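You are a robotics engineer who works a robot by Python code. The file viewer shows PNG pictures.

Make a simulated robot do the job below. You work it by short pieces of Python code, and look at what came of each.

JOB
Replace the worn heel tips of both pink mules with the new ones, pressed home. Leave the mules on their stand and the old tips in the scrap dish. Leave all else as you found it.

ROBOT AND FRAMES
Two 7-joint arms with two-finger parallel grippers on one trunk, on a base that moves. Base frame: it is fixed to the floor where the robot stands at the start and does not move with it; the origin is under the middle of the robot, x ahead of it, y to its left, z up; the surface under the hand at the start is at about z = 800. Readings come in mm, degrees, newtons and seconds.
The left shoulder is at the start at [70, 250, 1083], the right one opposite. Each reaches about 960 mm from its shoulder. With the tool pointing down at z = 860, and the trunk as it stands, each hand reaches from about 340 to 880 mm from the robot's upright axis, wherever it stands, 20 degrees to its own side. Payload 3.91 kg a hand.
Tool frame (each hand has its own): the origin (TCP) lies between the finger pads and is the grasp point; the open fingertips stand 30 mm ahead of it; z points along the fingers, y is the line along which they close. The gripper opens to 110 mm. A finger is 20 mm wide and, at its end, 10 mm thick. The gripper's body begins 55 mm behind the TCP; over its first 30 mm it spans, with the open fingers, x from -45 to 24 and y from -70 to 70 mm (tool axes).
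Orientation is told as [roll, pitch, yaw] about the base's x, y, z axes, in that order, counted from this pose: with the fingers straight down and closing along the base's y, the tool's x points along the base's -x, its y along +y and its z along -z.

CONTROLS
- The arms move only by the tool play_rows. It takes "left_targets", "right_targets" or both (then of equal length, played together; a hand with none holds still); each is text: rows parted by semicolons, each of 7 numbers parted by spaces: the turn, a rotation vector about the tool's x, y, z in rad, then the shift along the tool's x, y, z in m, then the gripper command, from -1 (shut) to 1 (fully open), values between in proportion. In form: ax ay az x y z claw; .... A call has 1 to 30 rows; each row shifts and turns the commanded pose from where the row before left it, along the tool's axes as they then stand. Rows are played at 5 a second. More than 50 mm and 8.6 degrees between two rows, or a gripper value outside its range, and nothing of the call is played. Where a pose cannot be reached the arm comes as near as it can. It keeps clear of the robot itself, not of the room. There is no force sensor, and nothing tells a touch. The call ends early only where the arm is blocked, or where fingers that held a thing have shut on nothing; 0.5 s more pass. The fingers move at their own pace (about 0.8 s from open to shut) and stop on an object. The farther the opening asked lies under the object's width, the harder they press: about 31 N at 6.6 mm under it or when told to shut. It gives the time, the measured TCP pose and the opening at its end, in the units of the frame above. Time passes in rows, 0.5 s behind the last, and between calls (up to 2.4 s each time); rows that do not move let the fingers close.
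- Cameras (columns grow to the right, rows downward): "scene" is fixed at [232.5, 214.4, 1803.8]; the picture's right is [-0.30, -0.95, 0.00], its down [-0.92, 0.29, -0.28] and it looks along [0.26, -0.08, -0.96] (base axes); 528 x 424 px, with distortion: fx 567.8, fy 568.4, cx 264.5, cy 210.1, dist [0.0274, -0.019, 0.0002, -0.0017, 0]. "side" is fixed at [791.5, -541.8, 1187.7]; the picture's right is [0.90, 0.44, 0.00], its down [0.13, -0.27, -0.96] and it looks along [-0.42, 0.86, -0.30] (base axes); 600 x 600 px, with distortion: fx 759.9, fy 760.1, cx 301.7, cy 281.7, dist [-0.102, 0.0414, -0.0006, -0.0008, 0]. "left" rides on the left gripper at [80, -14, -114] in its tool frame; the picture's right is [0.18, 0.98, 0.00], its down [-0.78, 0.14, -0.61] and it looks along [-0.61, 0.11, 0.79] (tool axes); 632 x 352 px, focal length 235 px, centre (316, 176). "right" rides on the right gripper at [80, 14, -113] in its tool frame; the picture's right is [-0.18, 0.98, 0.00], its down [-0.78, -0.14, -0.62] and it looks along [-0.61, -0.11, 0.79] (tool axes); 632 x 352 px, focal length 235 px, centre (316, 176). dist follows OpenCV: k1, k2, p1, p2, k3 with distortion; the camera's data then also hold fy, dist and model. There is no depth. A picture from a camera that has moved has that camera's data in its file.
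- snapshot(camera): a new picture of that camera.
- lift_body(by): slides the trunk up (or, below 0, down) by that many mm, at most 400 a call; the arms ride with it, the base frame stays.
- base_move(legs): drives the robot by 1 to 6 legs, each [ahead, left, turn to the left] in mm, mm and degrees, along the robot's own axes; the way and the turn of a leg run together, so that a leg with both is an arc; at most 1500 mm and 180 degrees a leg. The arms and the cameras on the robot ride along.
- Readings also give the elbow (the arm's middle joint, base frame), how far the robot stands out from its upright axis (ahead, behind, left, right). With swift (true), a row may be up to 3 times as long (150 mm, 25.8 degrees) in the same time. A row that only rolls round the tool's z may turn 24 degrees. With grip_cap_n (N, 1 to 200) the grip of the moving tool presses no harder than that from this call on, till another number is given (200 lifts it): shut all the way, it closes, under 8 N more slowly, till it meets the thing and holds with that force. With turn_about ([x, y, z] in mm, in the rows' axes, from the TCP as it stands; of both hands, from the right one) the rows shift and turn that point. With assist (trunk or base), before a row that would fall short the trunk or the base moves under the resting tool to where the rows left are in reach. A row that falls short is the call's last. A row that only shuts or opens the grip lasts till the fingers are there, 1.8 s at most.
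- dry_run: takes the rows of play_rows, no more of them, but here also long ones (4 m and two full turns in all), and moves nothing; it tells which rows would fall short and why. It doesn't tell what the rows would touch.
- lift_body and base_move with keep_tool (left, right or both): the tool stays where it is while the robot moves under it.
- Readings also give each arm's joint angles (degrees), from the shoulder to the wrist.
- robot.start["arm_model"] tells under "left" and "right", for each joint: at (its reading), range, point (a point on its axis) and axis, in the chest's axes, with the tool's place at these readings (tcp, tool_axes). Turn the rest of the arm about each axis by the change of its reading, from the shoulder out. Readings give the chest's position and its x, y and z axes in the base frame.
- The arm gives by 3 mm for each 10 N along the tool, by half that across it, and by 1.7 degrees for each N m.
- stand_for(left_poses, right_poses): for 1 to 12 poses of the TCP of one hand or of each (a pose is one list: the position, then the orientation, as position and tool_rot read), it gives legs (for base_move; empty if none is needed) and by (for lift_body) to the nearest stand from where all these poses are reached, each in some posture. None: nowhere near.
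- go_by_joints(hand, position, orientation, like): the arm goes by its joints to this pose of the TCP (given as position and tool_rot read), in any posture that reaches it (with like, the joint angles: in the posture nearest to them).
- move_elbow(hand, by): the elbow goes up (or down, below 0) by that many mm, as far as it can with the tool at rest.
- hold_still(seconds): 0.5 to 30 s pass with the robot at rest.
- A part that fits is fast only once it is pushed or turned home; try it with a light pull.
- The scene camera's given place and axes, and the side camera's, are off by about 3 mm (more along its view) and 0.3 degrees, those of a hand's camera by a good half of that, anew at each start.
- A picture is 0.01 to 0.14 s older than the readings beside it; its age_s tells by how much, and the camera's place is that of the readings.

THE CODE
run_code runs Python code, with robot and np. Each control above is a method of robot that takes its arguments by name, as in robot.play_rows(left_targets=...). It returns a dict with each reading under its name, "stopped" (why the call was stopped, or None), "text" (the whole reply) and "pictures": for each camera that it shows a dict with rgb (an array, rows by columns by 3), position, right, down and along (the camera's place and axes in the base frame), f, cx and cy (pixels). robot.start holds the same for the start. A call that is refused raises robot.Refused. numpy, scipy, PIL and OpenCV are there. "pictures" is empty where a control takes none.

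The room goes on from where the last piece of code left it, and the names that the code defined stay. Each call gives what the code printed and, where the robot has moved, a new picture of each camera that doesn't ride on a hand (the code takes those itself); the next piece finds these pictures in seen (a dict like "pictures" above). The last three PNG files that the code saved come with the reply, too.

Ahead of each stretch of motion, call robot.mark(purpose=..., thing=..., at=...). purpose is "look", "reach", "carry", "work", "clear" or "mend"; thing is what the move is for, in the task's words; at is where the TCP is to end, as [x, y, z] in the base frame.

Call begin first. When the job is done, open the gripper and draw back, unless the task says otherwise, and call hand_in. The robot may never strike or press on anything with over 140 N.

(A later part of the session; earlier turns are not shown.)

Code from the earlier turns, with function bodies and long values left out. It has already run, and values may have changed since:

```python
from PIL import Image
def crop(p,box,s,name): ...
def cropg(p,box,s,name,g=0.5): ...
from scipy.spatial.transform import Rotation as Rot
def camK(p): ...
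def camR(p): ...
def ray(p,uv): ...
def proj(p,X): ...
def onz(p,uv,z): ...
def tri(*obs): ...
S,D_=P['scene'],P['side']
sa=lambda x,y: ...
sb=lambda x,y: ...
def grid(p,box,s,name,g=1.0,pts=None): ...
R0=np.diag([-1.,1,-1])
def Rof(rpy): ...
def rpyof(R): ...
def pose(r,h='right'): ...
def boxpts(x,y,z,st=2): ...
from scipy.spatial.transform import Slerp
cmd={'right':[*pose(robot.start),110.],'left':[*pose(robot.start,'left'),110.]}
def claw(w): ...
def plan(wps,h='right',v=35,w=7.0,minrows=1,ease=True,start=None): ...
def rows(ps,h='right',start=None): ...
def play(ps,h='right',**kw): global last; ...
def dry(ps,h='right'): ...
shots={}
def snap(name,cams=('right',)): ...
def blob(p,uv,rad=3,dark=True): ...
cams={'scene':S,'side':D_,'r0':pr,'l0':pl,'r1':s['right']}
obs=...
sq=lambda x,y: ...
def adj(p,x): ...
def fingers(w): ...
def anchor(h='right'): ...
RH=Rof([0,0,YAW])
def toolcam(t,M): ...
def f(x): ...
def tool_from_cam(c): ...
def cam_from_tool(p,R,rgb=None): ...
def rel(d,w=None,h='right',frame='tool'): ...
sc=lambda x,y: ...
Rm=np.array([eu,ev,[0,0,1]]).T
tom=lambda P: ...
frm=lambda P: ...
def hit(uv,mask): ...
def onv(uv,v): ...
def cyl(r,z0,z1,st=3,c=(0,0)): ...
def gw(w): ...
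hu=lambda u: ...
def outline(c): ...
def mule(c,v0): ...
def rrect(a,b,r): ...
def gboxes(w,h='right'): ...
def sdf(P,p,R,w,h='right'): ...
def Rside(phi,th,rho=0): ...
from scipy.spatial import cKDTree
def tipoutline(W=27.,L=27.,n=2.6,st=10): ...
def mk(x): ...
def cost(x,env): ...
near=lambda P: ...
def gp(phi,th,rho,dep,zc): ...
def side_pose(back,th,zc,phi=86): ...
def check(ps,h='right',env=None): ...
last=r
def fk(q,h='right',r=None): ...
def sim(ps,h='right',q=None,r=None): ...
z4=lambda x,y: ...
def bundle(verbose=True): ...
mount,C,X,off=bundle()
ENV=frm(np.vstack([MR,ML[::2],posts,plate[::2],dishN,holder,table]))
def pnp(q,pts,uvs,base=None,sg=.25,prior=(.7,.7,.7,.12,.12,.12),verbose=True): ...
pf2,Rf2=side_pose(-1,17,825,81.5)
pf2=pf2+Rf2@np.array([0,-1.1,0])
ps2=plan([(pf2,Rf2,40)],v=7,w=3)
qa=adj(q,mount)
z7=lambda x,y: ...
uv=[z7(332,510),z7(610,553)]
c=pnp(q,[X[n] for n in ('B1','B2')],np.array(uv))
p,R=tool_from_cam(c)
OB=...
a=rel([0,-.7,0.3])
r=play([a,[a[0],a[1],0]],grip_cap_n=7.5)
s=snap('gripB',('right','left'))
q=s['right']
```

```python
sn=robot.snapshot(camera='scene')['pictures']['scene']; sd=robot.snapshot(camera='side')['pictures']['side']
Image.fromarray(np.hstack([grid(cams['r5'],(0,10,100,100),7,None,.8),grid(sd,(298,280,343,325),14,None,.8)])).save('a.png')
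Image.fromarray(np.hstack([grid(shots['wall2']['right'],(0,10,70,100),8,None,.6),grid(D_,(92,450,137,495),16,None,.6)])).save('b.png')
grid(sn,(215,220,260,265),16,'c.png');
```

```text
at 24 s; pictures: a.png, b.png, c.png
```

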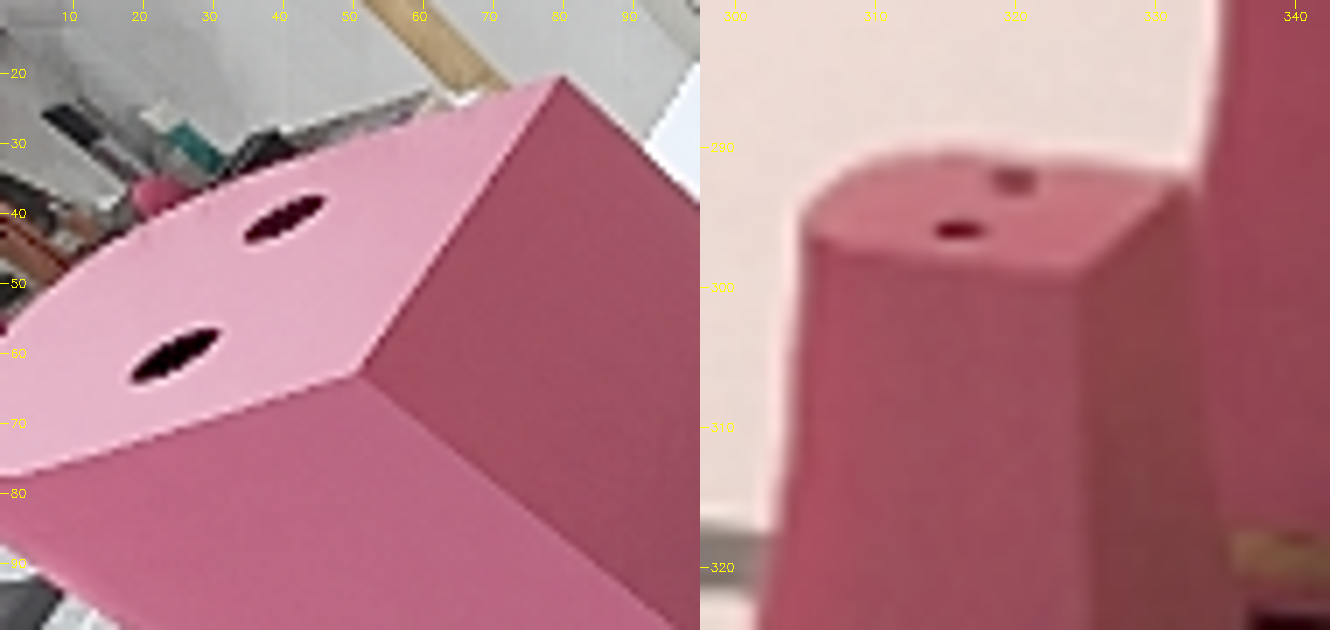

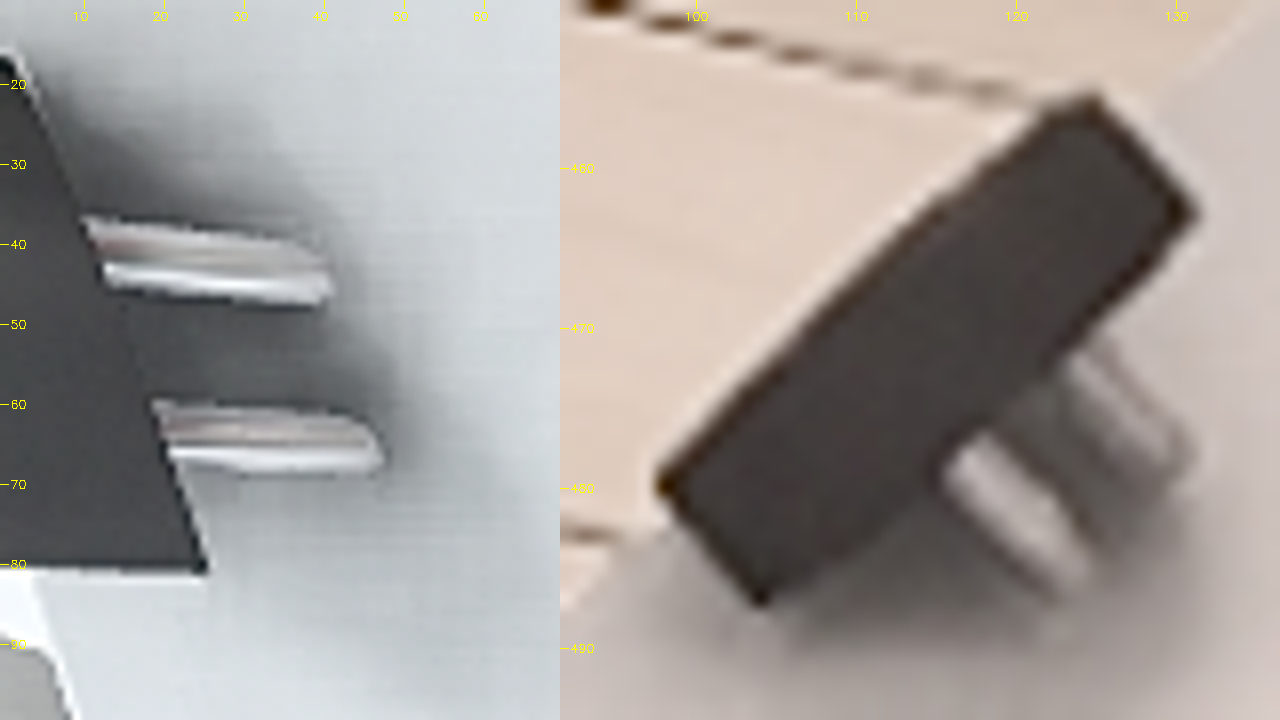

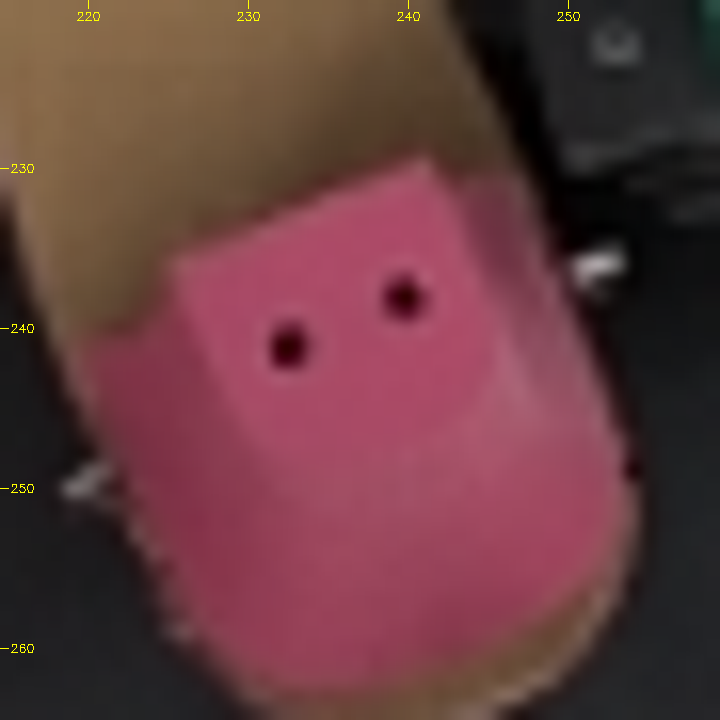

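```python
def Z(box,s,x0=0): return lambda x,y:(box[0]+(x-x0+.5)/s-.5,box[1]+(y+.5)/s-.5)
za=Z((0,10),7); zb=Z((298,280),14,700); zc_=Z((215,220),16); zd=Z((0,10),8); ze=Z((92,450),16,560); zf=Z((375,238),24); zg=Z((0,0),16)
obs['HR1']={'r5':za(175,355),'side':zb(960,230),'scene':zc_(404,298)}
obs['HR2']={'r5':za(285,219),'side':zb(1014,180),'scene':zc_(289,347)}
obs['cR1']={'r5':za(358,372),'side':zb(1078,273)}
obs['cR2']={'r5':za(563,73),'side':zb(1187,178)}
cams['r6']=shots['wall2']['right']
for n in ('h3','h4'): obs[n]['r6']=blob(cams['r6'],proj(adj(cams['r6'],mount),X[n])[0],7)
obs['Ab1']={'r6':zd(210,576),'side':ze(762,608)}
obs['At1']={'side':ze(653,486),'scene':zf(660,523),'r2':zg(18,100)}
obs['Ap1']={'r6':zd(378,455),'side':ze(1078,585)}
obs['Ap2']={'r6':zd(326,278),'side':ze(1184,470),'r2':zg(785,435)}
mount,C,X,off=bundle()
Sa,Da=C['scene'],C['side']
m=(X['cR1']+X['cR2'])/2
print((X['HR1']-m)@Rm,(X['HR2']-m)@Rm,(X['cR2']-m)@Rm,(X['Rfl']-m)@Rm)
print('hole ends',np.linalg.norm(onz(C['r5'],za(128,381),X['HR1'][2])-onz(C['r5'],za(221,329),X['HR1'][2])))
print(X['At1']-X['Ab1'],np.linalg.norm(X['At1']-X['Ab1']),X['Ap1']-X['Ab1'],X['Ap2']-X['Ap1'])
```

```text
cost 63.99079008580731 mount [ 1.75 -1.1   0.7   0.27 -0.11 -0.05]
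scene [-3.14 -0.44 -2.6  -0.14  0.1   0.06]
side [ 0.28 -0.65  3.13 -0.2   0.05  0.19]
r0 [-0.47 -0.65 -0.04 -0.13  0.08  0.1 ]
l0 [-0.67  0.45 -0.84  0.03  0.09  0.06]
r1 [-0.37 -0.04 -0.37 -0.04  0.05 -0.01]
r2 [-0.07  0.1  -0.04  0.01 -0.11 -0.07]
r3 [ 0.1   0.04 -0.68  0.08 -0.02  0.04]
r4 [-0.06 -0.33  0.09 -0.03  0.   -0.01]
r5 [-0.13 -0.34  0.47  0.42 -0.08  0.05]
r6 [ 1.09 -0.    0.37 -0.    0.04 -0.13]
Rfr [457.78 186.99 933.48] {'scene': [-0.4, -0.1], 'side': [0.0, 0.0], 'r1': [-0.2, 0.2], 'r2': [-0.0, -0.3]}
Rfl [455.03 213.83 933.36] {'scene': [0.3, 0.1], 'side': [0.1, -0.2], 'r1': [0.3, -0.1], 'r2': [-0.1, 0.2]}
Lfr [446.9  296.15 933.51] {'scene': [-0.4, -0.2], 'side': [0.0, 0.1], 'r1': [-0.1, -0.2]}
Lfl [444.26 323.09 933.41] {'scene': [-0.2, 0.1], 'side': [-0.2, -0.1], 'r1': [-0.1, 0.1]}
s1 [415.46 158.72 809.62] {'scene': [0.4, -0.3], 'side': [0.2, -0.1], 'r1': [-0.1, -0.0], 'r2': [-0.2, -0.1], 'r3': [-0.0, -0.4]}
s2 [396.72 342.51 809.87] {'scene': [0.2, 0.1], 'r1': [0.3, 0.1], 'r2': [0.4, 0.3], 'r3': [-0.4, 0.6], 'r5': [0.4, 0.6]}
s3 [606.37 360.94 809.7 ] {'side': [-0.0, -0.1], 'l0': [-0.0, 0.0]}
s4 [624.59 178.58 809.73] {'side': [-0.0, -0.0], 'r0': [-0.1, -0.2], 'r3': [0.3, 0.2], 'r5': [-0.2, -0.2]}
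h1 [417.98  62.44 820.74] {'scene': [0.1, -0.1], 'side': [-0.1, 0.0], 'r1': [-0.1, 0.1], 'r2': [0.2, -0.1], 'r4': [-0.0, -0.0]}
h2 [419.21  50.14 820.65] {'scene': [0.2, -0.0], 'side': [0.0, -0.2], 'r1': [0.0, -0.0], 'r2': [0.1, -0.0], 'r4': [-0.0, 0.1]}
h3 [423.73   3.   820.72] {'scene': [-0.1, -0.0], 'side': [0.1, -0.1], 'r1': [0.0, -0.0], 'r2': [-0.0, -0.2], 'r4': [0.1, -0.0], 'r6': [0.0, 0.1]}
h4 [424.94  -9.26 820.75] {'scene': [-0.1, 0.1], 'side': [0.1, -0.1], 'r1': [-0.0, -0.1], 'r2': [0.0, -0.2], 'r4': [-0.0, -0.1], 'r6': [0.1, 0.1]}
B1 [509.27 230.66 829.9 ] {'side': [-0.1, 0.2], 'l0': [-0.0, -0.3], 'r3': [0.3, -0.1], 'r5': [-0.0, -0.0]}
B2 [534.04 220.25 829.85] {'side': [0.0, -0.2], 'l0': [0.0, 0.3], 'r3': [-0.3, -0.0], 'r5': [0.1, 0.1]}
HR1 [444.96 192.97 922.99] {'r5': [-0.0, 0.0], 'side': [0.2, 0.1], 'scene': [0.0, 0.2]}
HR2 [443.84 205.19 922.88] {'r5': [-0.0, -0.1], 'side': [0.0, 0.6], 'scene': [0.1, 0.0]}
cR1 [458.03 186.73 923.02] {'r5': [-0.0, -0.0], 'side': [-0.0, 0.2]}
cR2 [454.59 215.39 922.47] {'r5': [0.0, 0.0], 'side': [0.0, -0.0]}
Ab1 [360.47 -79.27 803.88] {'r6': [-0.3, 0.1], 'side': [0.5, 0.6]}
At1 [348.39 -75.09 806.78] {'side': [-0.1, -0.0], 'scene': [-0.2, 0.1], 'r2': [-0.0, 0.1]}
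Ap1 [370.07 -64.05 800.66] {'r6': [0.1, -0.0], 'side': [-0.2, -0.2]}
Ap2 [367.67 -51.41 800.47] {'r6': [0.0, -0.3], 'side': [-0.3, 0.1], 'r2': [-0.2, 0.8]}
[-12.07  -6.98   0.24] [-12.02   5.29   0.14] [-0.35 14.43 -0.28] [-0.06 12.83 10.62]
hole ends 4.340689612087817
[-12.08   4.18   2.9 ] 13.104170697086136 [ 9.6  15.22 -3.22] [-2.4  12.64 -0.19]
at 24 s; pictures: none, as the robot has not moved
```

```python
del obs['Ab1']
TH,LP=10.4,11.3
ol=tipoutline(27,25,2.8,8); ol[:,0]+=12
TIP=np.vstack([np.c_[ol,np.full(len(ol),z)] for z in (0,TH)]+[cyl(1.4,-LP,-LP,1,(0,y)) for y in (-6.15,6.15)]+[cyl(2,-LP+2,0,2,(0,y)) for y in (-6.15,6.15)])
eb=(X['B2']-X['B1']); eb[2]=0; eb/=np.linalg.norm(eb); nb=np.array([-eb[1],eb[0],0]); mid=(X['B1']+X['B2'])/2
oB=mid+12*nb-[0,0,TH]; RtB=np.array([-nb,np.cross([0,0,1],-nb),[0,0,1]]).T
pg,Rg=np.array([524.5,213.8,833.2]),cmd['right'][1]; cmd['right'][0]=pg
relB=(Rg.T@(oB-pg),Rg.T@RtB)
def tipw(p,R,rel): return (TIP@rel[1].T+rel[0])@R.T+p
for al in (25,30,35,40,44):
    Q=Rot.from_rotvec(-eb*np.radians(al)).as_matrix(); R=Q@Rg; T=tipw(np.zeros(3),R,relB); F=fingers(31.7)@R.T; F2=fingers(42)@R.T
    print(al,R[:,2],'body',T[:86,2].min()-T[:,2].min(),'fing',F[:,2].min()-T[:,2].min(),F2[:,2].min()-T[:,2].min())
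# left hand reach for the regrip
for xy in ((705,110),(690,100),(680,70)):
    Q=Rot.from_rotvec(-eb*np.radians(44)).as_matrix(); Rt=Q@RtB; RL=Rt@R0; o=np.array([*xy,809.]); pL=o+Rt[:,2]*31
    print(xy,sdf(ENV,pL,RL,44,'left'),sdf(ENV,pL+40*Rt[:,2],RL,44,'left'))
    dry([[np.array([434,308,955.]),RH,40],[np.array([546,48,960.]),Rof([0,0,-40]),40],[np.array([546,48,846.]),Rof([0,0,-40]),40],[pL+70*Rt[:,2],RL,44],[pL,RL,44],[pL+[0,0,160],RL,44],[np.array([434,308,985.]),RH,40]],'left')
```

```text
25 [-0.03  0.76 -0.65] body 5.338906157322032 fing 1.8621428937032363 1.126729011358762
30 [-0.05  0.71 -0.7 ] body 3.9860870627641596 fing 0.8236888738458603 -0.04637987249204656
35 [-0.08  0.65 -0.76] body 2.602931438793469 fing -0.22103391569842756 -1.2191357775082636
40 [-0.1   0.59 -0.8 ] body 1.1999659348805949 fing -1.2640745036803054 -2.382613323123323
44 [-0.13  0.53 -0.84] body 0.07050264650239768 fing -2.0919593645726238 -3.3007604396094123
(705, 110) (np.float64(19.6), 7) (np.float64(37.2), 0)
left hand would fall short: row 2, 3, 4, 5, 6, 7 (row 2: joint 1, 2 at its end (1 is at the shoulder); short by 70.0 mm and 12.0 degrees; another posture of the arm reaches the last pose; with assist the robot looks for a place from which the rows are in reach)
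(690, 100) (np.float64(5.7), 7) (np.float64(25.6), 0)
left hand would fall short: row 2, 3, 4, 5, 6, 7 (row 2: joint 1, 2 at its end (1 is at the shoulder); short by 70.0 mm and 12.0 degrees; another posture of the arm reaches the last pose; with assist the robot looks for a place from which the rows are in reach)
(680, 70) (np.float64(3.0), 7) (np.float64(28.0), 0)
left hand would fall short: row 2, 3, 4, 5, 6, 7 (row 2: joint 1, 2 at its end (1 is at the shoulder); short by 70.0 mm and 12.0 degrees; another posture of the arm reaches the last pose; with assist the robot looks for a place from which the rows are in reach)
at 24 s; pictures: scene, side
```

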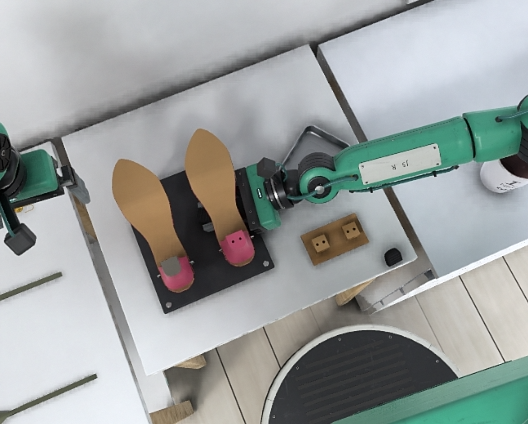

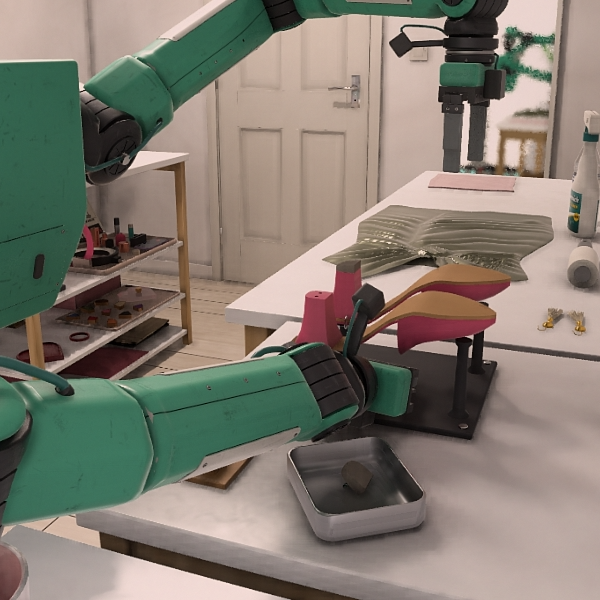

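```python
psi0=np.degrees(np.arctan2(nb[1],nb[0])); print(psi0)
def tipR(psi,al):  # round side towards azimuth psi, tilted down on the round side by al
    return Rot.from_euler('z',psi+180,degrees=True).as_matrix()@Rot.from_euler('y',-al,degrees=True).as_matrix()
def lay(xy,psi,al=30,gap=1.0):
    Rt=tipR(psi,al); o=np.array([*xy,800+gap-(TIP@Rt.T)[:,2].min()]); R=Rt@relB[1].T; return o-R@relB[0],R
def regrip(xy,psi,al=44):
    Rt=tipR(psi,al); o=np.array([*xy,800-(TIP@Rt.T)[:,2].min()]); return o+Rt@np.array([1,0,31]),Rt@R0
ENVn=ENV[ENV[:,2]>801]
for psi in (0,15,30):
  for xy in ((475,95),(490,95),(480,80),(480,110)):
    a=lay(xy,psi); b=regrip(xy,psi)
    print(psi,xy,sdf(ENVn,*a,44),sdf(ENVn,*b,44),sdf(ENVn,b[0]-25*b[1][:,2],b[1],44))
print(sdf(ENV,*a,44),sdf(ENV,*b,44))
```

```text
67.2015793022312
0 (475, 95) (np.float64(18.3), 1) (np.float64(12.9), 5) (np.float64(15.1), 5)
0 (490, 95) (np.float64(18.0), 1) (np.float64(4.6), 5) (np.float64(7.7), 4)
0 (480, 80) (np.float64(15.8), 4) (np.float64(0.9), 5) (np.float64(3.8), 4)
0 (480, 110) (np.float64(9.6), 7) (np.float64(2.7), 0) (np.float64(2.2), 0)
15 (475, 95) (np.float64(18.1), 1) (np.float64(-2.4), 0) (np.float64(-8.1), 0)
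15 (490, 95) (np.float64(14.8), 5) (np.float64(-1.6), 0) (np.float64(-7.4), 0)
15 (480, 80) (np.float64(10.5), 5) (np.float64(1.8), 5) (np.float64(4.6), 0)
15 (480, 110) (np.float64(12.3), 7) (np.float64(-13.9), 0) (np.float64(-19.8), 0)
30 (475, 95) (np.float64(18.0), 1) (np.float64(-23.6), 10) (np.float64(-22.9), 10)
30 (490, 95) (np.float64(10.6), 5) (np.float64(-23.0), 10) (np.float64(-22.6), 0)
30 (480, 80) (np.float64(7.5), 5) (np.float64(-10.1), 10) (np.float64(-13.2), 0)
30 (480, 110) (np.float64(16.1), 7) (np.float64(-36.2), 10) (np.float64(-24.0), 10)
(np.float64(1.3), 4) (np.float64(-36.2), 10)
at 24 s; pictures: none, as the robot has not moved
```

```python
XY=(474,94); PSI=-2
pl_,Rl_=lay(XY,PSI); pr_,Rr_=regrip(XY,PSI)
print(pl_,Rl_[:,2],sdf(ENVn,pl_,Rl_,44),sdf(ENVn,pr_,Rr_,44))
a=side_pose(85,38,842,78)
wp=[(pg+[-.4,-7,2.5],Rg,0),(*side_pose(20,19,828.5,82),0),(*side_pose(47,28,831,83),0),(*a,0),(pl_+[12,12,28],Slerp([0,1],Rot.from_matrix([a[1],Rl_]))(.9).as_matrix(),0),(pl_+[0,0,8],Rl_,0)]
ps=plan(wp,v=16,w=5.5); print(len(ps)); check([[p,R,32] for p,R,_ in ps])
kd=cKDTree(ENV); print([round(float(kd.query(tipw(p,R,relB))[0].min()),1) for p,R,_ in ps]); print([round(float(tipw(p,R,relB)[:,2].min()),1) for p,R,_ in ps])
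ps_b=plan([(pl_,Rl_,0),(np.array([*XY,865.]),Rof([0,0,PSI-175]),44),(pr_-20*Rr_[:,2],Rr_,44),(pr_,Rr_,44)],start=ps[-1])
for (q_,pts) in sim(ps+ps_b): print(q_,pts[3],pts[5])
dry(ps[::2]+ps_b[::2]+[[pr_+[0,0,150],Rof([0,0,-120]),0],[np.array([444,199,985.]),RH,0]])
```

```text
[461.87  87.28 834.19] [ 0.64  0.3  -0.7 ] (np.float64(16.8), 5) (np.float64(12.8), 5)
20
clear [(9.2, 1), (11.5, 8), (12.6, 8), (14.4, 8), (17.3, 7), (19.4, 7), (20.6, 7), (21.8, 7), (23.0, 7), (24.2, 7), (25.4, 7), (26.7, 7), (28.3, 7), (30.3, 7), (31.3, 4), (30.9, 4), (30.4, 4), (25.4, 4), (14.5, 4), (10.0, 4)]
[3.5, 5.2, 6.7, 10.5, 17.0, 20.9, 22.7, 24.7, 26.6, 28.1, 29.2, 29.3, 29.4, 29.4, 29.5, 29.4, 29.2, 24.4, 13.6, 9.1]
[810.8, 812.5, 814.2, 817.8, 824.5, 827.7, 828.1, 828.5, 828.8, 829.0, 829.1, 829.3, 829.3, 829.4, 829.3, 829.3, 829.2, 824.3, 813.5, 809.0]
[  75.49   14.15 -100.94   93.41  -56.86    5.82  -49.62] [ 447.89 -328.22  981.43] [514.48  24.95 891.51]
[  79.02   15.54 -103.6    95.08  -56.16    6.59  -47.78] [ 451.24 -337.93 1004.49] [517.24  12.18 902.92]
[  86.43   15.47 -109.75   96.89  -54.85    6.87  -43.31] [ 458.02 -338.08 1052.44] [519.4    3.72 923.38]
[  93.87   14.76 -116.06   99.14  -53.47    5.78  -38.45] [ 459.73 -334.04 1101.15] [517.25  -4.11 942.76]
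[ 102.3    13.11 -123.38  102.59  -51.47    2.28  -32.81] [ 455.33 -323.92 1156.5 ] [507.68 -12.92 962.11]
[ 109.54   10.03 -129.55  105.16  -48.5    -0.54  -28.53] [ 446.63 -303.94 1204.08] [497.86 -15.44 977.38]
[ 114.95    6.03 -135.61  108.02  -43.85   -8.59  -23.95] [ 436.66 -277.57 1238.89] [482.49 -18.55 978.  ]
[ 119.16    2.04 -139.92  110.53  -37.64  -15.2   -21.27] [ 425.55 -250.86 1265.08] [467.66 -19.52 978.79]
[ 122.39   -1.58 -142.73  112.73  -31.01  -20.45  -19.4 ] [ 414.49 -226.35 1284.  ] [453.38 -18.6  979.73]
[ 125.     -4.88 -144.48  114.64  -24.38  -24.69  -17.73] [ 403.61 -203.87 1298.12] [439.66 -16.02 980.84]
[ 127.23   -7.95 -145.48  116.27  -17.82  -28.13  -16.03] [ 392.73 -182.94 1309.06] [426.51 -12.04 982.09]
[ 129.25  -10.84 -145.94  117.65  -11.33  -30.9   -14.24] [ 381.67 -163.24 1317.83] [413.93  -6.93 983.5 ]
[ 131.15  -13.59 -145.99  118.8    -4.88  -33.07  -12.37] [ 370.28 -144.62 1325.06] [401.92  -0.95 985.04]
[ 133.    -16.21 -145.71  119.75    1.56  -34.7   -10.45] [ 358.46 -127.01 1331.15] [390.46   5.62 986.71]
[ 134.85  -18.7  -145.21  120.53    7.99  -35.84   -8.52] [ 346.18 -110.42 1336.4 ] [379.55  12.49 988.5 ]
[ 136.73  -21.06 -144.52  121.18   14.43  -36.51   -6.65] [ 333.44  -94.9  1341.  ] [369.16  19.37 990.4 ]
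[ 138.66  -23.28 -143.71  121.74   20.88  -36.78   -4.87] [ 320.32  -80.53 1345.09] [359.24  25.96 992.38]
[ 139.52  -25.13 -143.19  122.37   25.93  -37.58   -3.29] [ 312.57  -68.78 1344.58] [349.74  29.49 989.31]
[ 138.72  -26.49 -143.29  122.78   28.48  -39.18   -1.98] [ 313.34  -60.39 1337.84] [342.47  29.88 979.71]
[ 138.36  -27.04 -143.32  122.94   29.57  -39.82   -1.42] [ 313.7   -56.99 1334.92] [339.42  30.05 975.73]
[ 137.65  -27.42 -143.83  122.09   30.24  -38.09   -1.76] [ 316.09  -54.83 1330.89] [342.87  32.11 971.76]
[ 140.67  -27.83 -144.08  119.98   35.65  -27.31   -4.61] [ 301.85  -52.34 1342.47] [357.76  40.74 988.26]
[ 144.73  -30.1  -145.51  117.31   41.87  -14.98   -7.2 ] [ 278.6   -39.06 1351.74] [ 374.81   50.12 1005.27]
[ 149.66  -34.68 -148.43  114.11   47.51   -0.73   -8.25] [ 246.45  -13.28 1353.49] [ 393.7    59.92 1021.51]
[ 153.86  -40.2  -152.36  110.43   49.98   14.06   -6.39] [ 216.45   15.79 1344.43] [ 414.09   69.77 1035.76]
[ 155.33  -44.14 -156.36  106.35   48.79   26.82   -2.52] [ 202.76   34.8  1331.49] [ 435.64   79.32 1046.82]
[ 154.19  -46.34 -160.3   101.98   46.27   37.46    1.39] [ 203.65   44.55 1319.34] [ 457.97   88.24 1053.52]
[ 150.92  -46.9  -164.12   97.62   43.85   46.26    4.25] [ 216.33   46.31 1309.35] [ 481.33   93.96 1054.87]
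[ 146.03  -45.58 -167.64   93.26   41.95   53.66    5.68] [ 239.54   39.2  1302.07] [ 507.73   93.82 1052.38]
[ 140.67  -43.95 -170.94   88.38   40.01   60.92    7.33] [ 265.01   30.38 1291.91] [ 535.5    93.31 1046.7 ]
[ 135.1   -42.07 -173.77   83.1    38.15   68.04    9.17] [ 291.3    20.09 1278.65] [ 563.31   92.49 1037.77]
[ 129.49  -40.03 -176.03   77.59   36.5    75.02   11.19] [ 316.99    8.85 1262.19] [ 589.85   91.4  1025.58]
[ 123.98  -37.99 -177.69   72.06   35.19   81.81   13.33] [ 340.8    -2.67 1242.75] [ 613.81   90.11 1010.13]
[ 118.68  -36.06 -178.76   66.79   34.29   88.29   15.55] [ 361.69  -13.72 1220.95] [633.92  88.68 991.47]
[ 116.69  -35.66 -178.83   65.85   34.27   89.74   16.13] [ 367.77  -15.98 1211.4 ] [635.42  88.27 977.42]
[ 116.84  -36.19 -178.45   67.57   34.65   88.13   15.61] [ 365.43  -12.9  1211.18] [626.64  88.58 968.84]
right hand would fall short: row 20 (row 20: joint 7 at its end (1 is at the shoulder); short by 96.0 mm and 102.0 degrees; another posture of the arm reaches the last pose; with assist the robot looks for a place from which the rows are in reach)
at 24 s; pictures: scene, side
```

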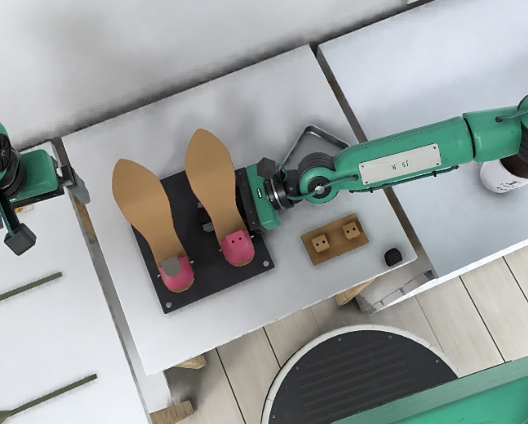

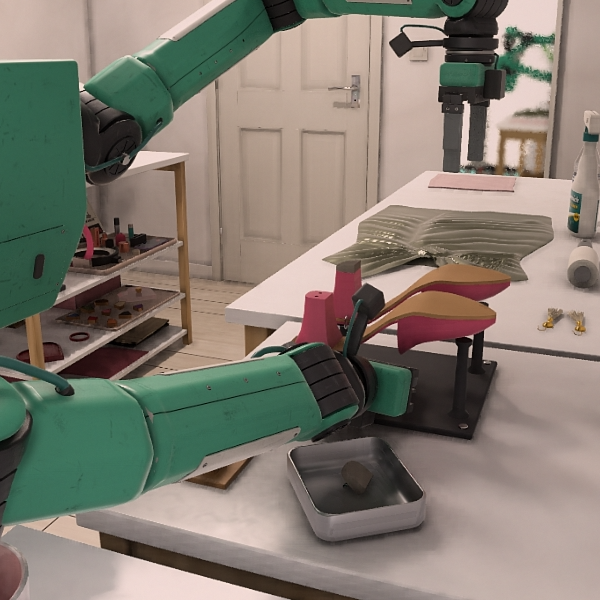

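```python
def ftpose(ft,phi,th):
    R=Rm@Rside(phi,th); return np.array(ft,float)-30*R[:,2],R
for th1,th2 in ((50,62),(55,75)):
    wp=[(pg+[-.4,-7,2.5],Rg,0),(*side_pose(20,19,828.5,84),0),(*side_pose(47,27,831,88),0),(*side_pose(85,37,840,91),0),(*ftpose((505,105,845),88,th1),0),(*ftpose((485,95,843),55,th2),0),(pl_+[0,0,8],Rl_,0)]
    ps=plan(wp,v=18,w=7); print(len(ps)); check([[p,R,32] for p,R,_ in ps])
    print([round(float(kd.query(tipw(p,R,relB))[0].min()),1) for p,R,_ in ps])
    ps_b=plan([(pl_,Rl_,0),(np.array([*XY,865.]),Rof([0,0,PSI-175]),44),(pr_-20*Rr_[:,2],Rr_,44),(pr_,Rr_,44)],start=ps[-1])
    for (q_,pts) in sim(ps+ps_b)[::2]: print(q_,pts[3],pts[5])
    dry(ps[::2]+ps_b[::2]+[[pr_+[0,0,150],Rof([0,0,-120]),0],[np.array([444,199,985.]),RH,0]])
```

```text
22
clear [(9.6, 1), (11.3, 1), (10.3, 1), (12.3, 1), (23.2, 7), (31.7, 4), (32.9, 5), (29.4, 4), (30.2, 4), (30.6, 4), (30.8, 4), (31.0, 4), (31.0, 4), (31.3, 4), (32.4, 4), (33.4, 4), (31.6, 4), (27.2, 4), (22.1, 4), (16.1, 4), (11.9, 4), (10.0, 4)]
[3.5, 5.4, 7.5, 11.5, 16.9, 27.3, 30.5, 32.4, 32.9, 33.1, 33.3, 33.4, 33.4, 33.4, 32.4, 30.4, 27.5, 23.8, 19.5, 14.4, 10.7, 9.1]
[  75.38   14.28 -100.69   93.41  -56.89    6.34  -49.78] [ 447.55 -329.13  980.87] [515.26  24.13 892.15]
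[  80.55   17.05 -101.5    93.91  -55.89   17.98  -49.09] [ 450.93 -348.06 1015.86] [538.92   0.5  926.34]
[  88.31   18.44 -105.3    94.69  -55.62   26.04  -45.78] [ 453.91 -357.72 1066.86] [554.3  -15.63 966.1 ]
[  97.6    19.95 -112.69  100.51  -58.58   26.43  -36.66] [ 448.61 -368.62 1126.4 ] [537.5  -33.74 995.23]
[ 108.12   17.34 -121.89  106.67  -62.93   22.66  -22.37] [ 439.62 -352.46 1193.76] [ 506.6   -34.73 1015.42]
[ 123.51    5.25 -136.76  111.76  -67.28    8.18    5.65] [ 409.81 -272.43 1291.9 ] [ 470.95  -22.17 1025.66]
[ 136.41  -10.69 -146.59  114.63  -60.26   -2.41   23.95] [ 350.29 -164.42 1355.09] [ 442.35   -3.23 1034.47]
[ 145.13  -24.12 -151.98  117.9   -46.94  -14.09   33.38] [ 289.61  -77.46 1369.66] [ 415.28    3.2  1030.6 ]
[ 150.65  -34.76 -153.51  121.29  -30.35  -24.32   38.54] [ 242.75  -14.08 1356.58] [ 386.45    5.71 1015.68]
[ 154.56  -43.09 -151.86  123.06  -14.37  -29.57   43.87] [ 207.25   30.66 1333.72] [360.48  14.76 996.79]
[ 157.66  -49.34 -149.14  123.09   -1.06  -31.1    48.62] [ 180.61   60.62 1310.67] [342.22  27.33 978.97]
[ 156.61  -50.19 -149.34  122.1     0.55  -29.63   49.67] [ 182.95   64.3  1304.37] [342.92  32.04 971.76]
[ 152.47  -40.03 -149.25  117.32   -6.86  -10.67   49.43] [ 222.37   15.63 1341.16] [ 374.85   50.04 1005.27]
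[ 147.36  -30.96 -147.9   110.44  -10.28    9.7    47.71] [ 264.94  -34.59 1358.44] [ 414.13   69.69 1035.76]
[ 141.53  -25.46 -146.89  101.99   -9.93   29.12   45.36] [ 303.48  -67.65 1352.01] [ 458.     88.17 1053.52]
[ 133.8   -21.02 -146.68   93.27   -7.98   44.96   41.99] [ 346.81  -95.74 1327.04] [ 507.76   93.77 1052.38]
[ 125.18  -17.77 -146.87   83.11   -5.35   60.01   38.83] [ 386.86 -116.99 1287.27] [ 563.33   92.44 1037.77]
[ 116.38  -16.36 -147.31   72.07   -2.4    74.81   37.27] [ 417.23 -126.48 1237.52] [ 613.82   90.07 1010.12]
[ 110.16  -16.08 -147.56   65.85   -0.21   83.21   37.25] [ 432.48 -128.44 1199.03] [635.43  88.24 977.41]
every row is in reach
24
clear [(9.5, 1), (11.8, 7), (10.1, 1), (11.6, 1), (22.5, 7), (29.7, 4), (34.8, 5), (30.2, 4), (30.5, 4), (30.9, 4), (31.0, 4), (31.0, 4), (31.1, 4), (31.3, 4), (32.3, 4), (33.6, 4), (34.7, 4), (34.4, 4), (30.7, 4), (26.3, 4), (21.3, 4), (15.7, 4), (11.8, 4), (10.0, 4)]
[3.5, 5.4, 7.3, 10.9, 16.1, 26.0, 30.4, 32.9, 33.9, 34.5, 35.0, 35.0, 34.6, 34.1, 34.0, 33.7, 32.5, 30.1, 26.7, 22.9, 18.6, 13.9, 10.5, 9.1]
[  75.39   14.25 -100.73   93.4   -56.89    6.24  -49.75] [ 447.6  -328.9   980.86] [515.1   24.36 891.97]
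[  80.25   17.   -101.35   93.9   -55.96   17.57  -49.17] [ 450.67 -347.67 1013.84] [538.09   1.16 924.77]
[  87.8    18.38 -105.04   94.63  -55.64   25.52  -45.97] [ 453.88 -357.29 1063.51] [553.56 -14.79 963.44]
[  98.58   18.69 -113.3    99.7   -58.63   27.37  -35.68] [ 450.32 -360.24 1133.07] [539.29 -26.43 999.25]
[ 109.63   15.   -121.86  105.02  -62.08   27.35  -22.15] [ 440.23 -336.6  1204.8 ] [ 509.99  -19.45 1026.46]
[ 119.48    7.1  -129.91  107.65  -63.5    23.07   -1.69] [ 422.11 -283.69 1268.56] [ 484.61    0.73 1039.54]
[ 126.59   -0.83 -134.37  108.24  -60.92   23.22   13.82] [ 397.91 -229.4  1310.48] [ 466.43   24.77 1049.8 ]
[ 131.9    -7.4  -137.37  108.74  -57.76   22.63   26.91] [ 372.36 -184.54 1336.22] [ 450.9    42.15 1053.92]
[ 142.83  -20.34 -146.89  114.19  -58.08    1.32   47.6 ] [ 306.25 -100.18 1369.09] [ 421.87   30.49 1042.27]
[ 153.38  -37.65 -153.07  118.61  -43.88  -18.24   57.82] [ 223.96    2.03 1353.53] [ 392.54   24.41 1024.39]
[ 159.65  -48.72 -152.25  121.63  -26.09  -27.51   61.85] [ 174.52   57.26 1318.02] [ 364.55   24.24 1001.71]
[ 164.49  -56.07 -148.72  122.86  -11.49  -31.32   65.42] [ 142.48   88.17 1285.6 ] [342.99  28.74 979.79]
[ 163.39  -56.94 -148.92  122.1   -10.11  -30.34   66.56] [ 144.91   91.38 1279.21] [342.94  32.03 971.78]
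[ 154.78  -43.   -150.11  117.32  -23.11  -11.64   67.97] [ 206.03   30.59 1334.47] [ 374.88   50.03 1005.28]
[ 145.42  -28.35 -146.46  110.43  -29.69   10.86   65.32] [ 279.14  -49.81 1359.41] [ 414.15   69.67 1035.76]
[ 136.99  -19.58 -142.21  101.99  -28.22   31.68   59.88] [ 334.41 -103.9  1345.21] [ 458.02   88.16 1053.52]
[ 128.6   -14.38 -139.78   93.27  -24.03   47.43   53.87] [ 378.44 -137.62 1311.21] [ 507.77   93.75 1052.38]
[ 120.11  -11.34 -138.37   83.11  -19.32   61.88   48.57] [ 413.12 -157.81 1265.95] [ 563.34   92.43 1037.76]
[ 111.84  -10.59 -137.76   72.07  -14.63   75.98   45.27] [ 436.82 -162.79 1215.03] [ 613.83   90.06 1010.12]
[ 106.01  -10.79 -137.66   65.86  -11.54   83.94   44.42] [ 447.97 -161.37 1176.93] [635.44  88.23 977.4 ]
every row is in reach
at 24 s; pictures: scene, side
```

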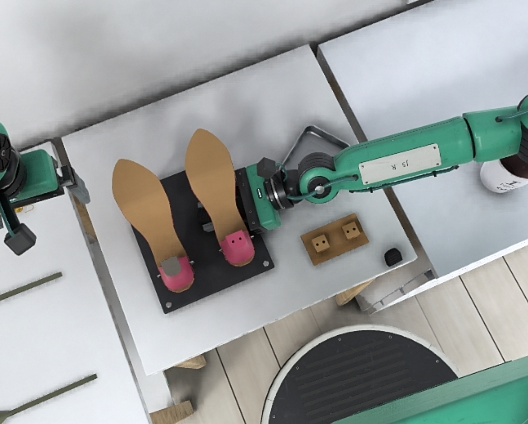

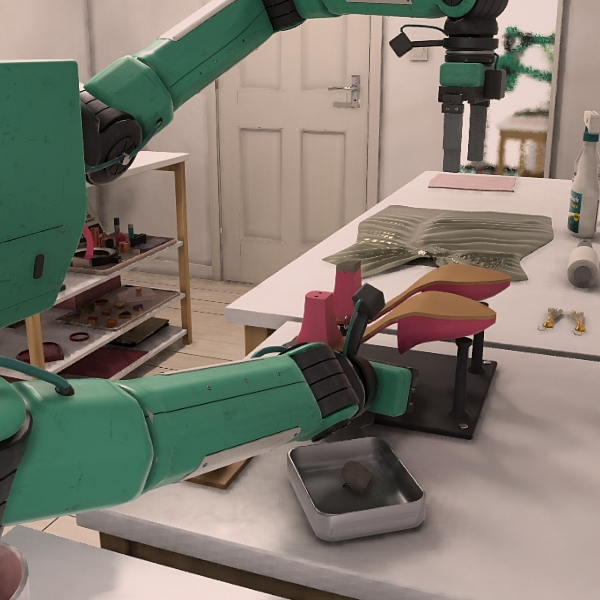

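```python
th1,th2=53,70
wp=[(pg+[-.4,-7,2.5],Rg,0),(*side_pose(20,19,828.5,84),0),(*side_pose(47,27,831,88),0),(*side_pose(85,37,840,91),0),(*ftpose((505,105,845),88,th1),0),(*ftpose((485,95,843),55,th2),0),(pl_+[0,0,8],Rl_,0)]
ps=plan(wp[:5],v=18,w=7); check([[p,R,32] for p,R,_ in ps])
robot.mark(purpose='carry',thing='new heel tip, out from under the mule to grip it squarely',at=pl_.round(0).tolist())
r=play(ps); print(r['right_elbow'],r['right_joint angles'])
s=snap('outB',('right','side')); grid(s['right'],(240,80,400,220),7,'b.png',.5)
ps=plan(wp[5:],v=18,w=7.5)
ps_b=plan([(pl_,Rl_,0),(np.array([*XY,865.]),Rof([0,0,PSI-175]),44),(pr_-20*Rr_[:,2],Rr_,44),(pr_,Rr_,44)],start=ps[-1])
dry(ps+ps_b[::2]+[[pr_+[0,0,150],Rof([0,0,-120]),0],[np.array([444,199,985.]),RH,0]])
```

```text
clear [(9.4, 1), (11.8, 7), (10.0, 1), (11.4, 1), (21.8, 1), (28.3, 4), (35.7, 4), (31.8, 4), (30.2, 4), (30.3, 4)]
t 26.8 cmd [506.09  86.98 868.96] [ -0.    37.   -86.55] | got [504.2, 86.5, 869.1] [0.0, 37.2, -87.0] w 31.7 stopped None
[440.0, -342.6, 1204.6] [109.5, 16.3, -122.2, 106.6, -61.2, 24.2, -24.3]
every row is in reach
at 27 s; pictures: scene, side, b.png
```

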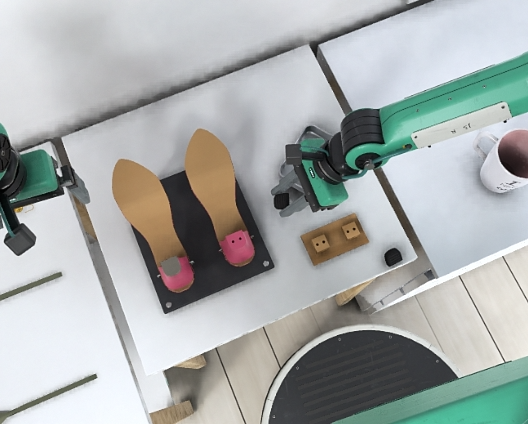

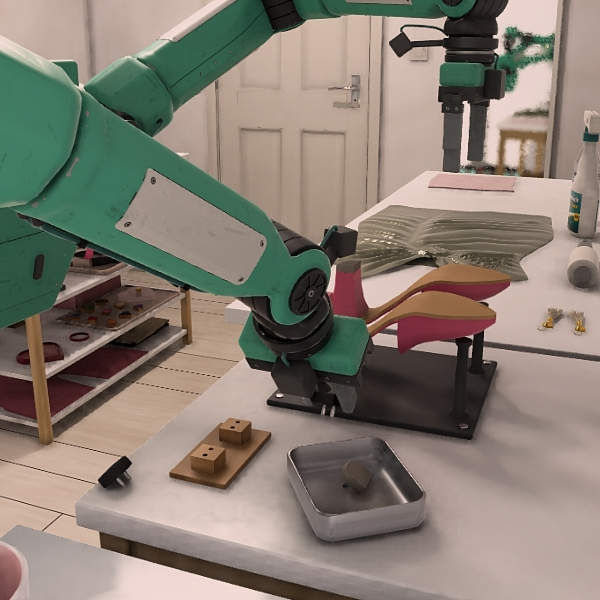

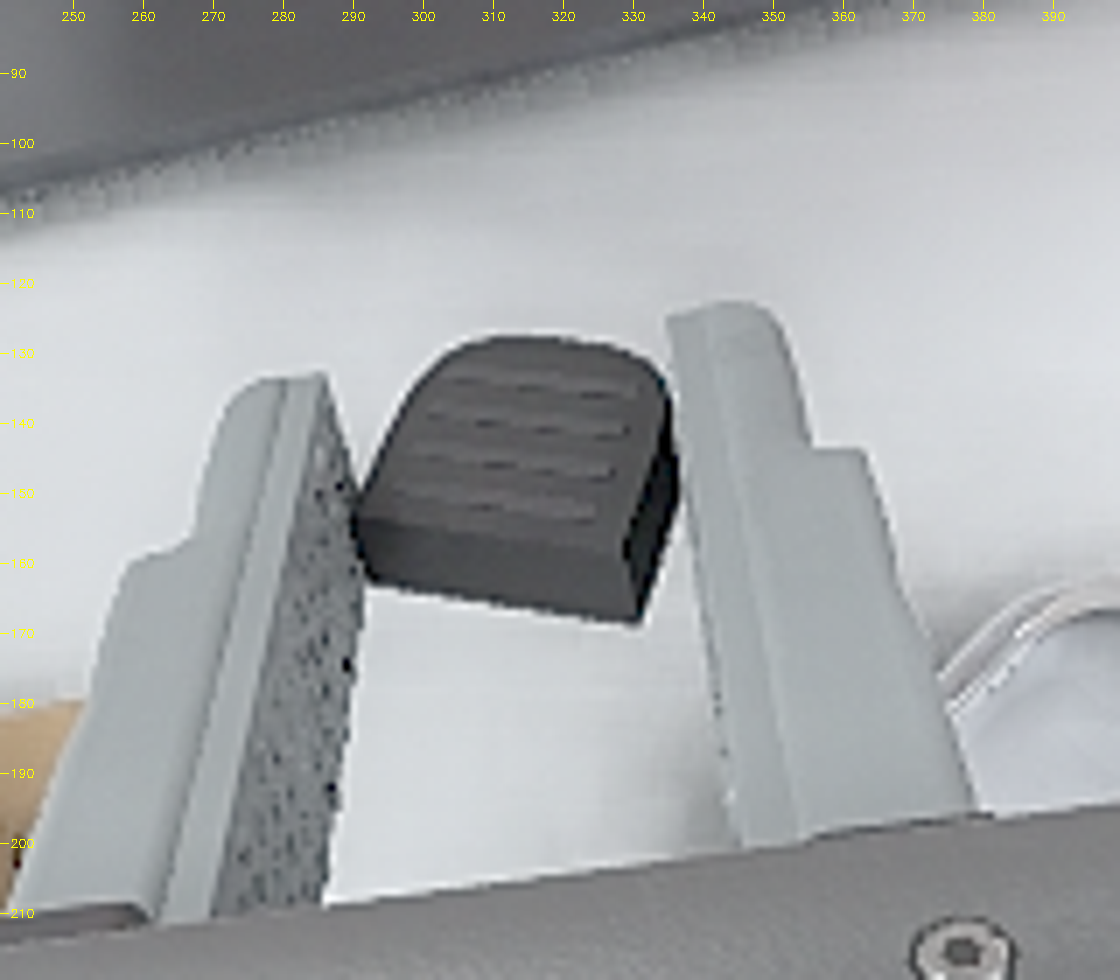

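```python
cmd['right'][0]=cmd['right'][0]+[-1,-.3,0]
r=play(ps); print(r['right_elbow'],r['right_joint angles'])
s=snap('layB',('right','side')); q=s['right']; qa=adj(q,mount)
p,R=tool_from_cam(qa); print(p,rpyof(R))
sd=adj(s['side'],off['side']); p2,R2=pose(last)
grid(qa,(0,0,632,352),2,'b.png',.6,[X[n] for n in X]); grid(sd,(250,380,350,470),11,'a.png',.6,tipw((p+p2)/2,R2,relB));
```

```text
t 30.6 cmd [461.87  87.28 842.19] [ -13.51   43.68 -174.15] | got [460.8, 88.1, 841.9] [-14.0, 43.4, -174.8] w 31.7 stopped None
[465.8, -287.7, 1123.9] [96.9, 7.6, -113.6, 123.7, -144.6, 75.0, 121.4]
[461.19  88.61 842.47] [ -13.91   43.14 -174.6 ]
at 31 s; pictures: scene, side, b.png, a.png
```

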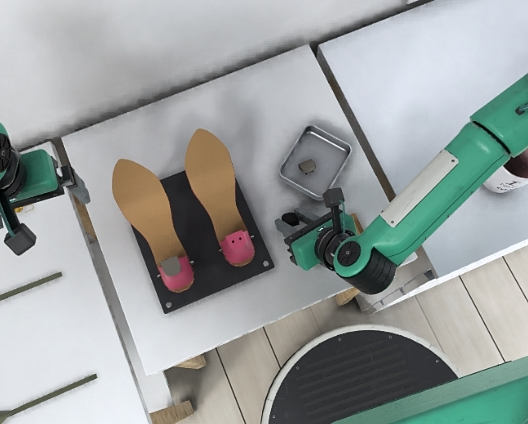

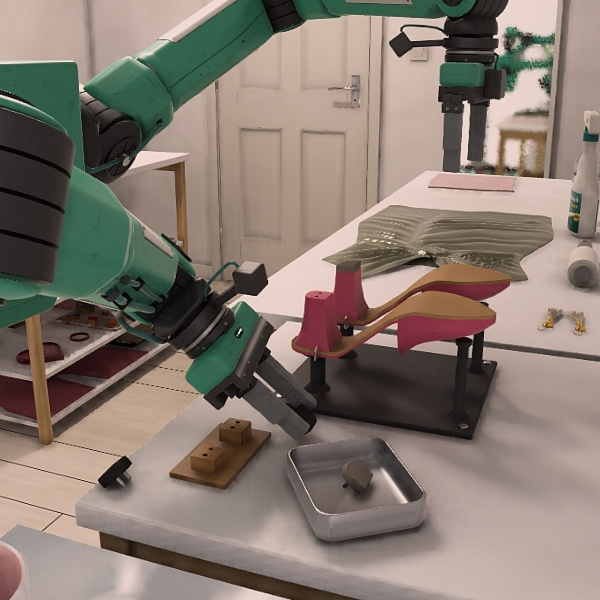

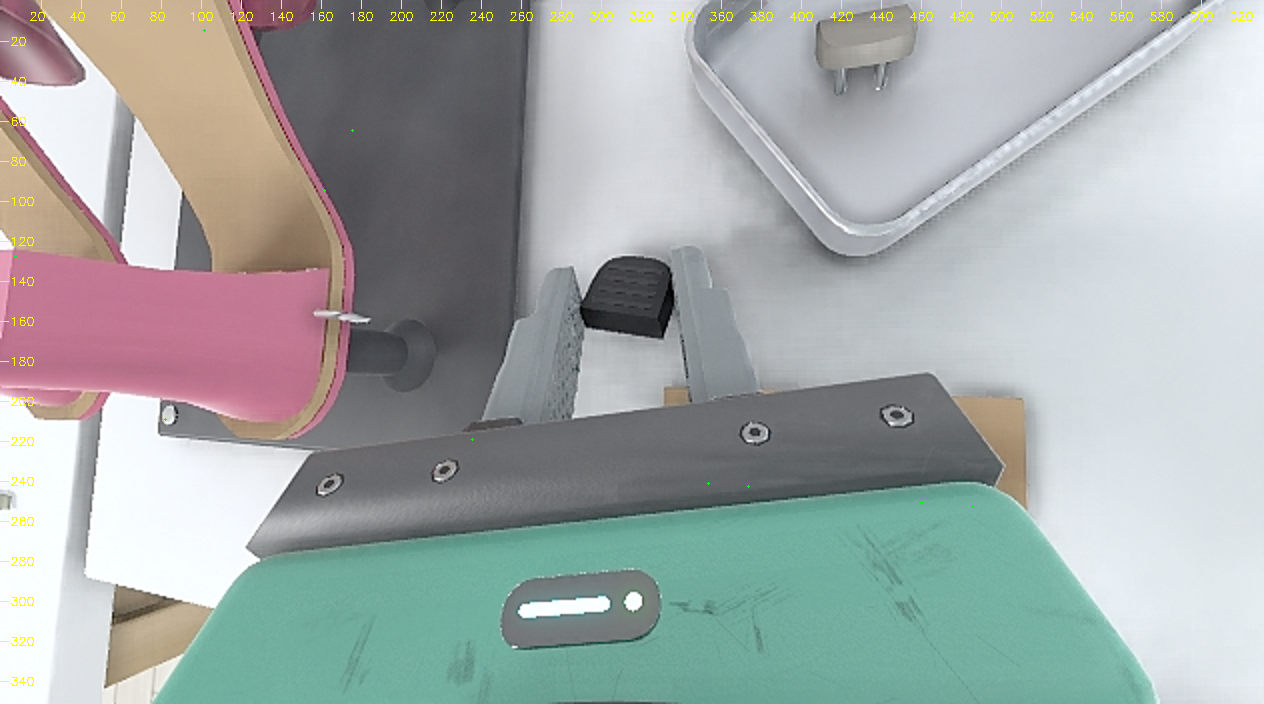

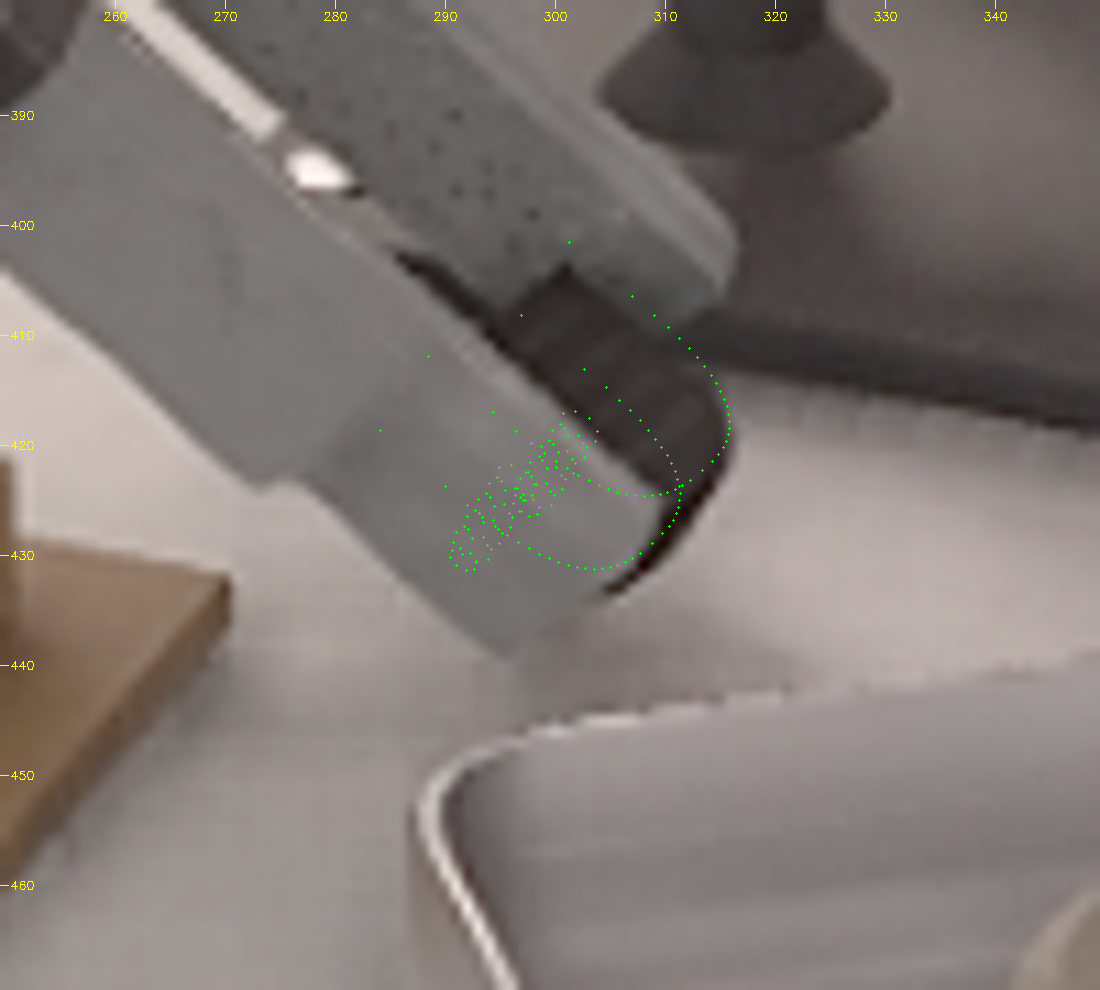

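```python
r=play(plan([rel([0,0,-6.8],frame='base')],v=4)+[[cmd['right'][0]+[0,0,-6.8],cmd['right'][1],44]])
s=snap('laidB',('right','side','scene')); q=s['right']; qa=adj(q,mount)
grid(q,(240,70,400,210),7,'b.png',.5); grid(s['side'],(250,380,350,470),9,'a.png',.6);
```

```text
t 31.6 cmd [461.87  87.28 835.39] [ -13.51   43.68 -174.15] | got [461.3, 87.2, 836.4] [-13.8, 43.3, -174.7] w 43.6 stopped None
at 32 s; pictures: scene, side, b.png, a.png
```

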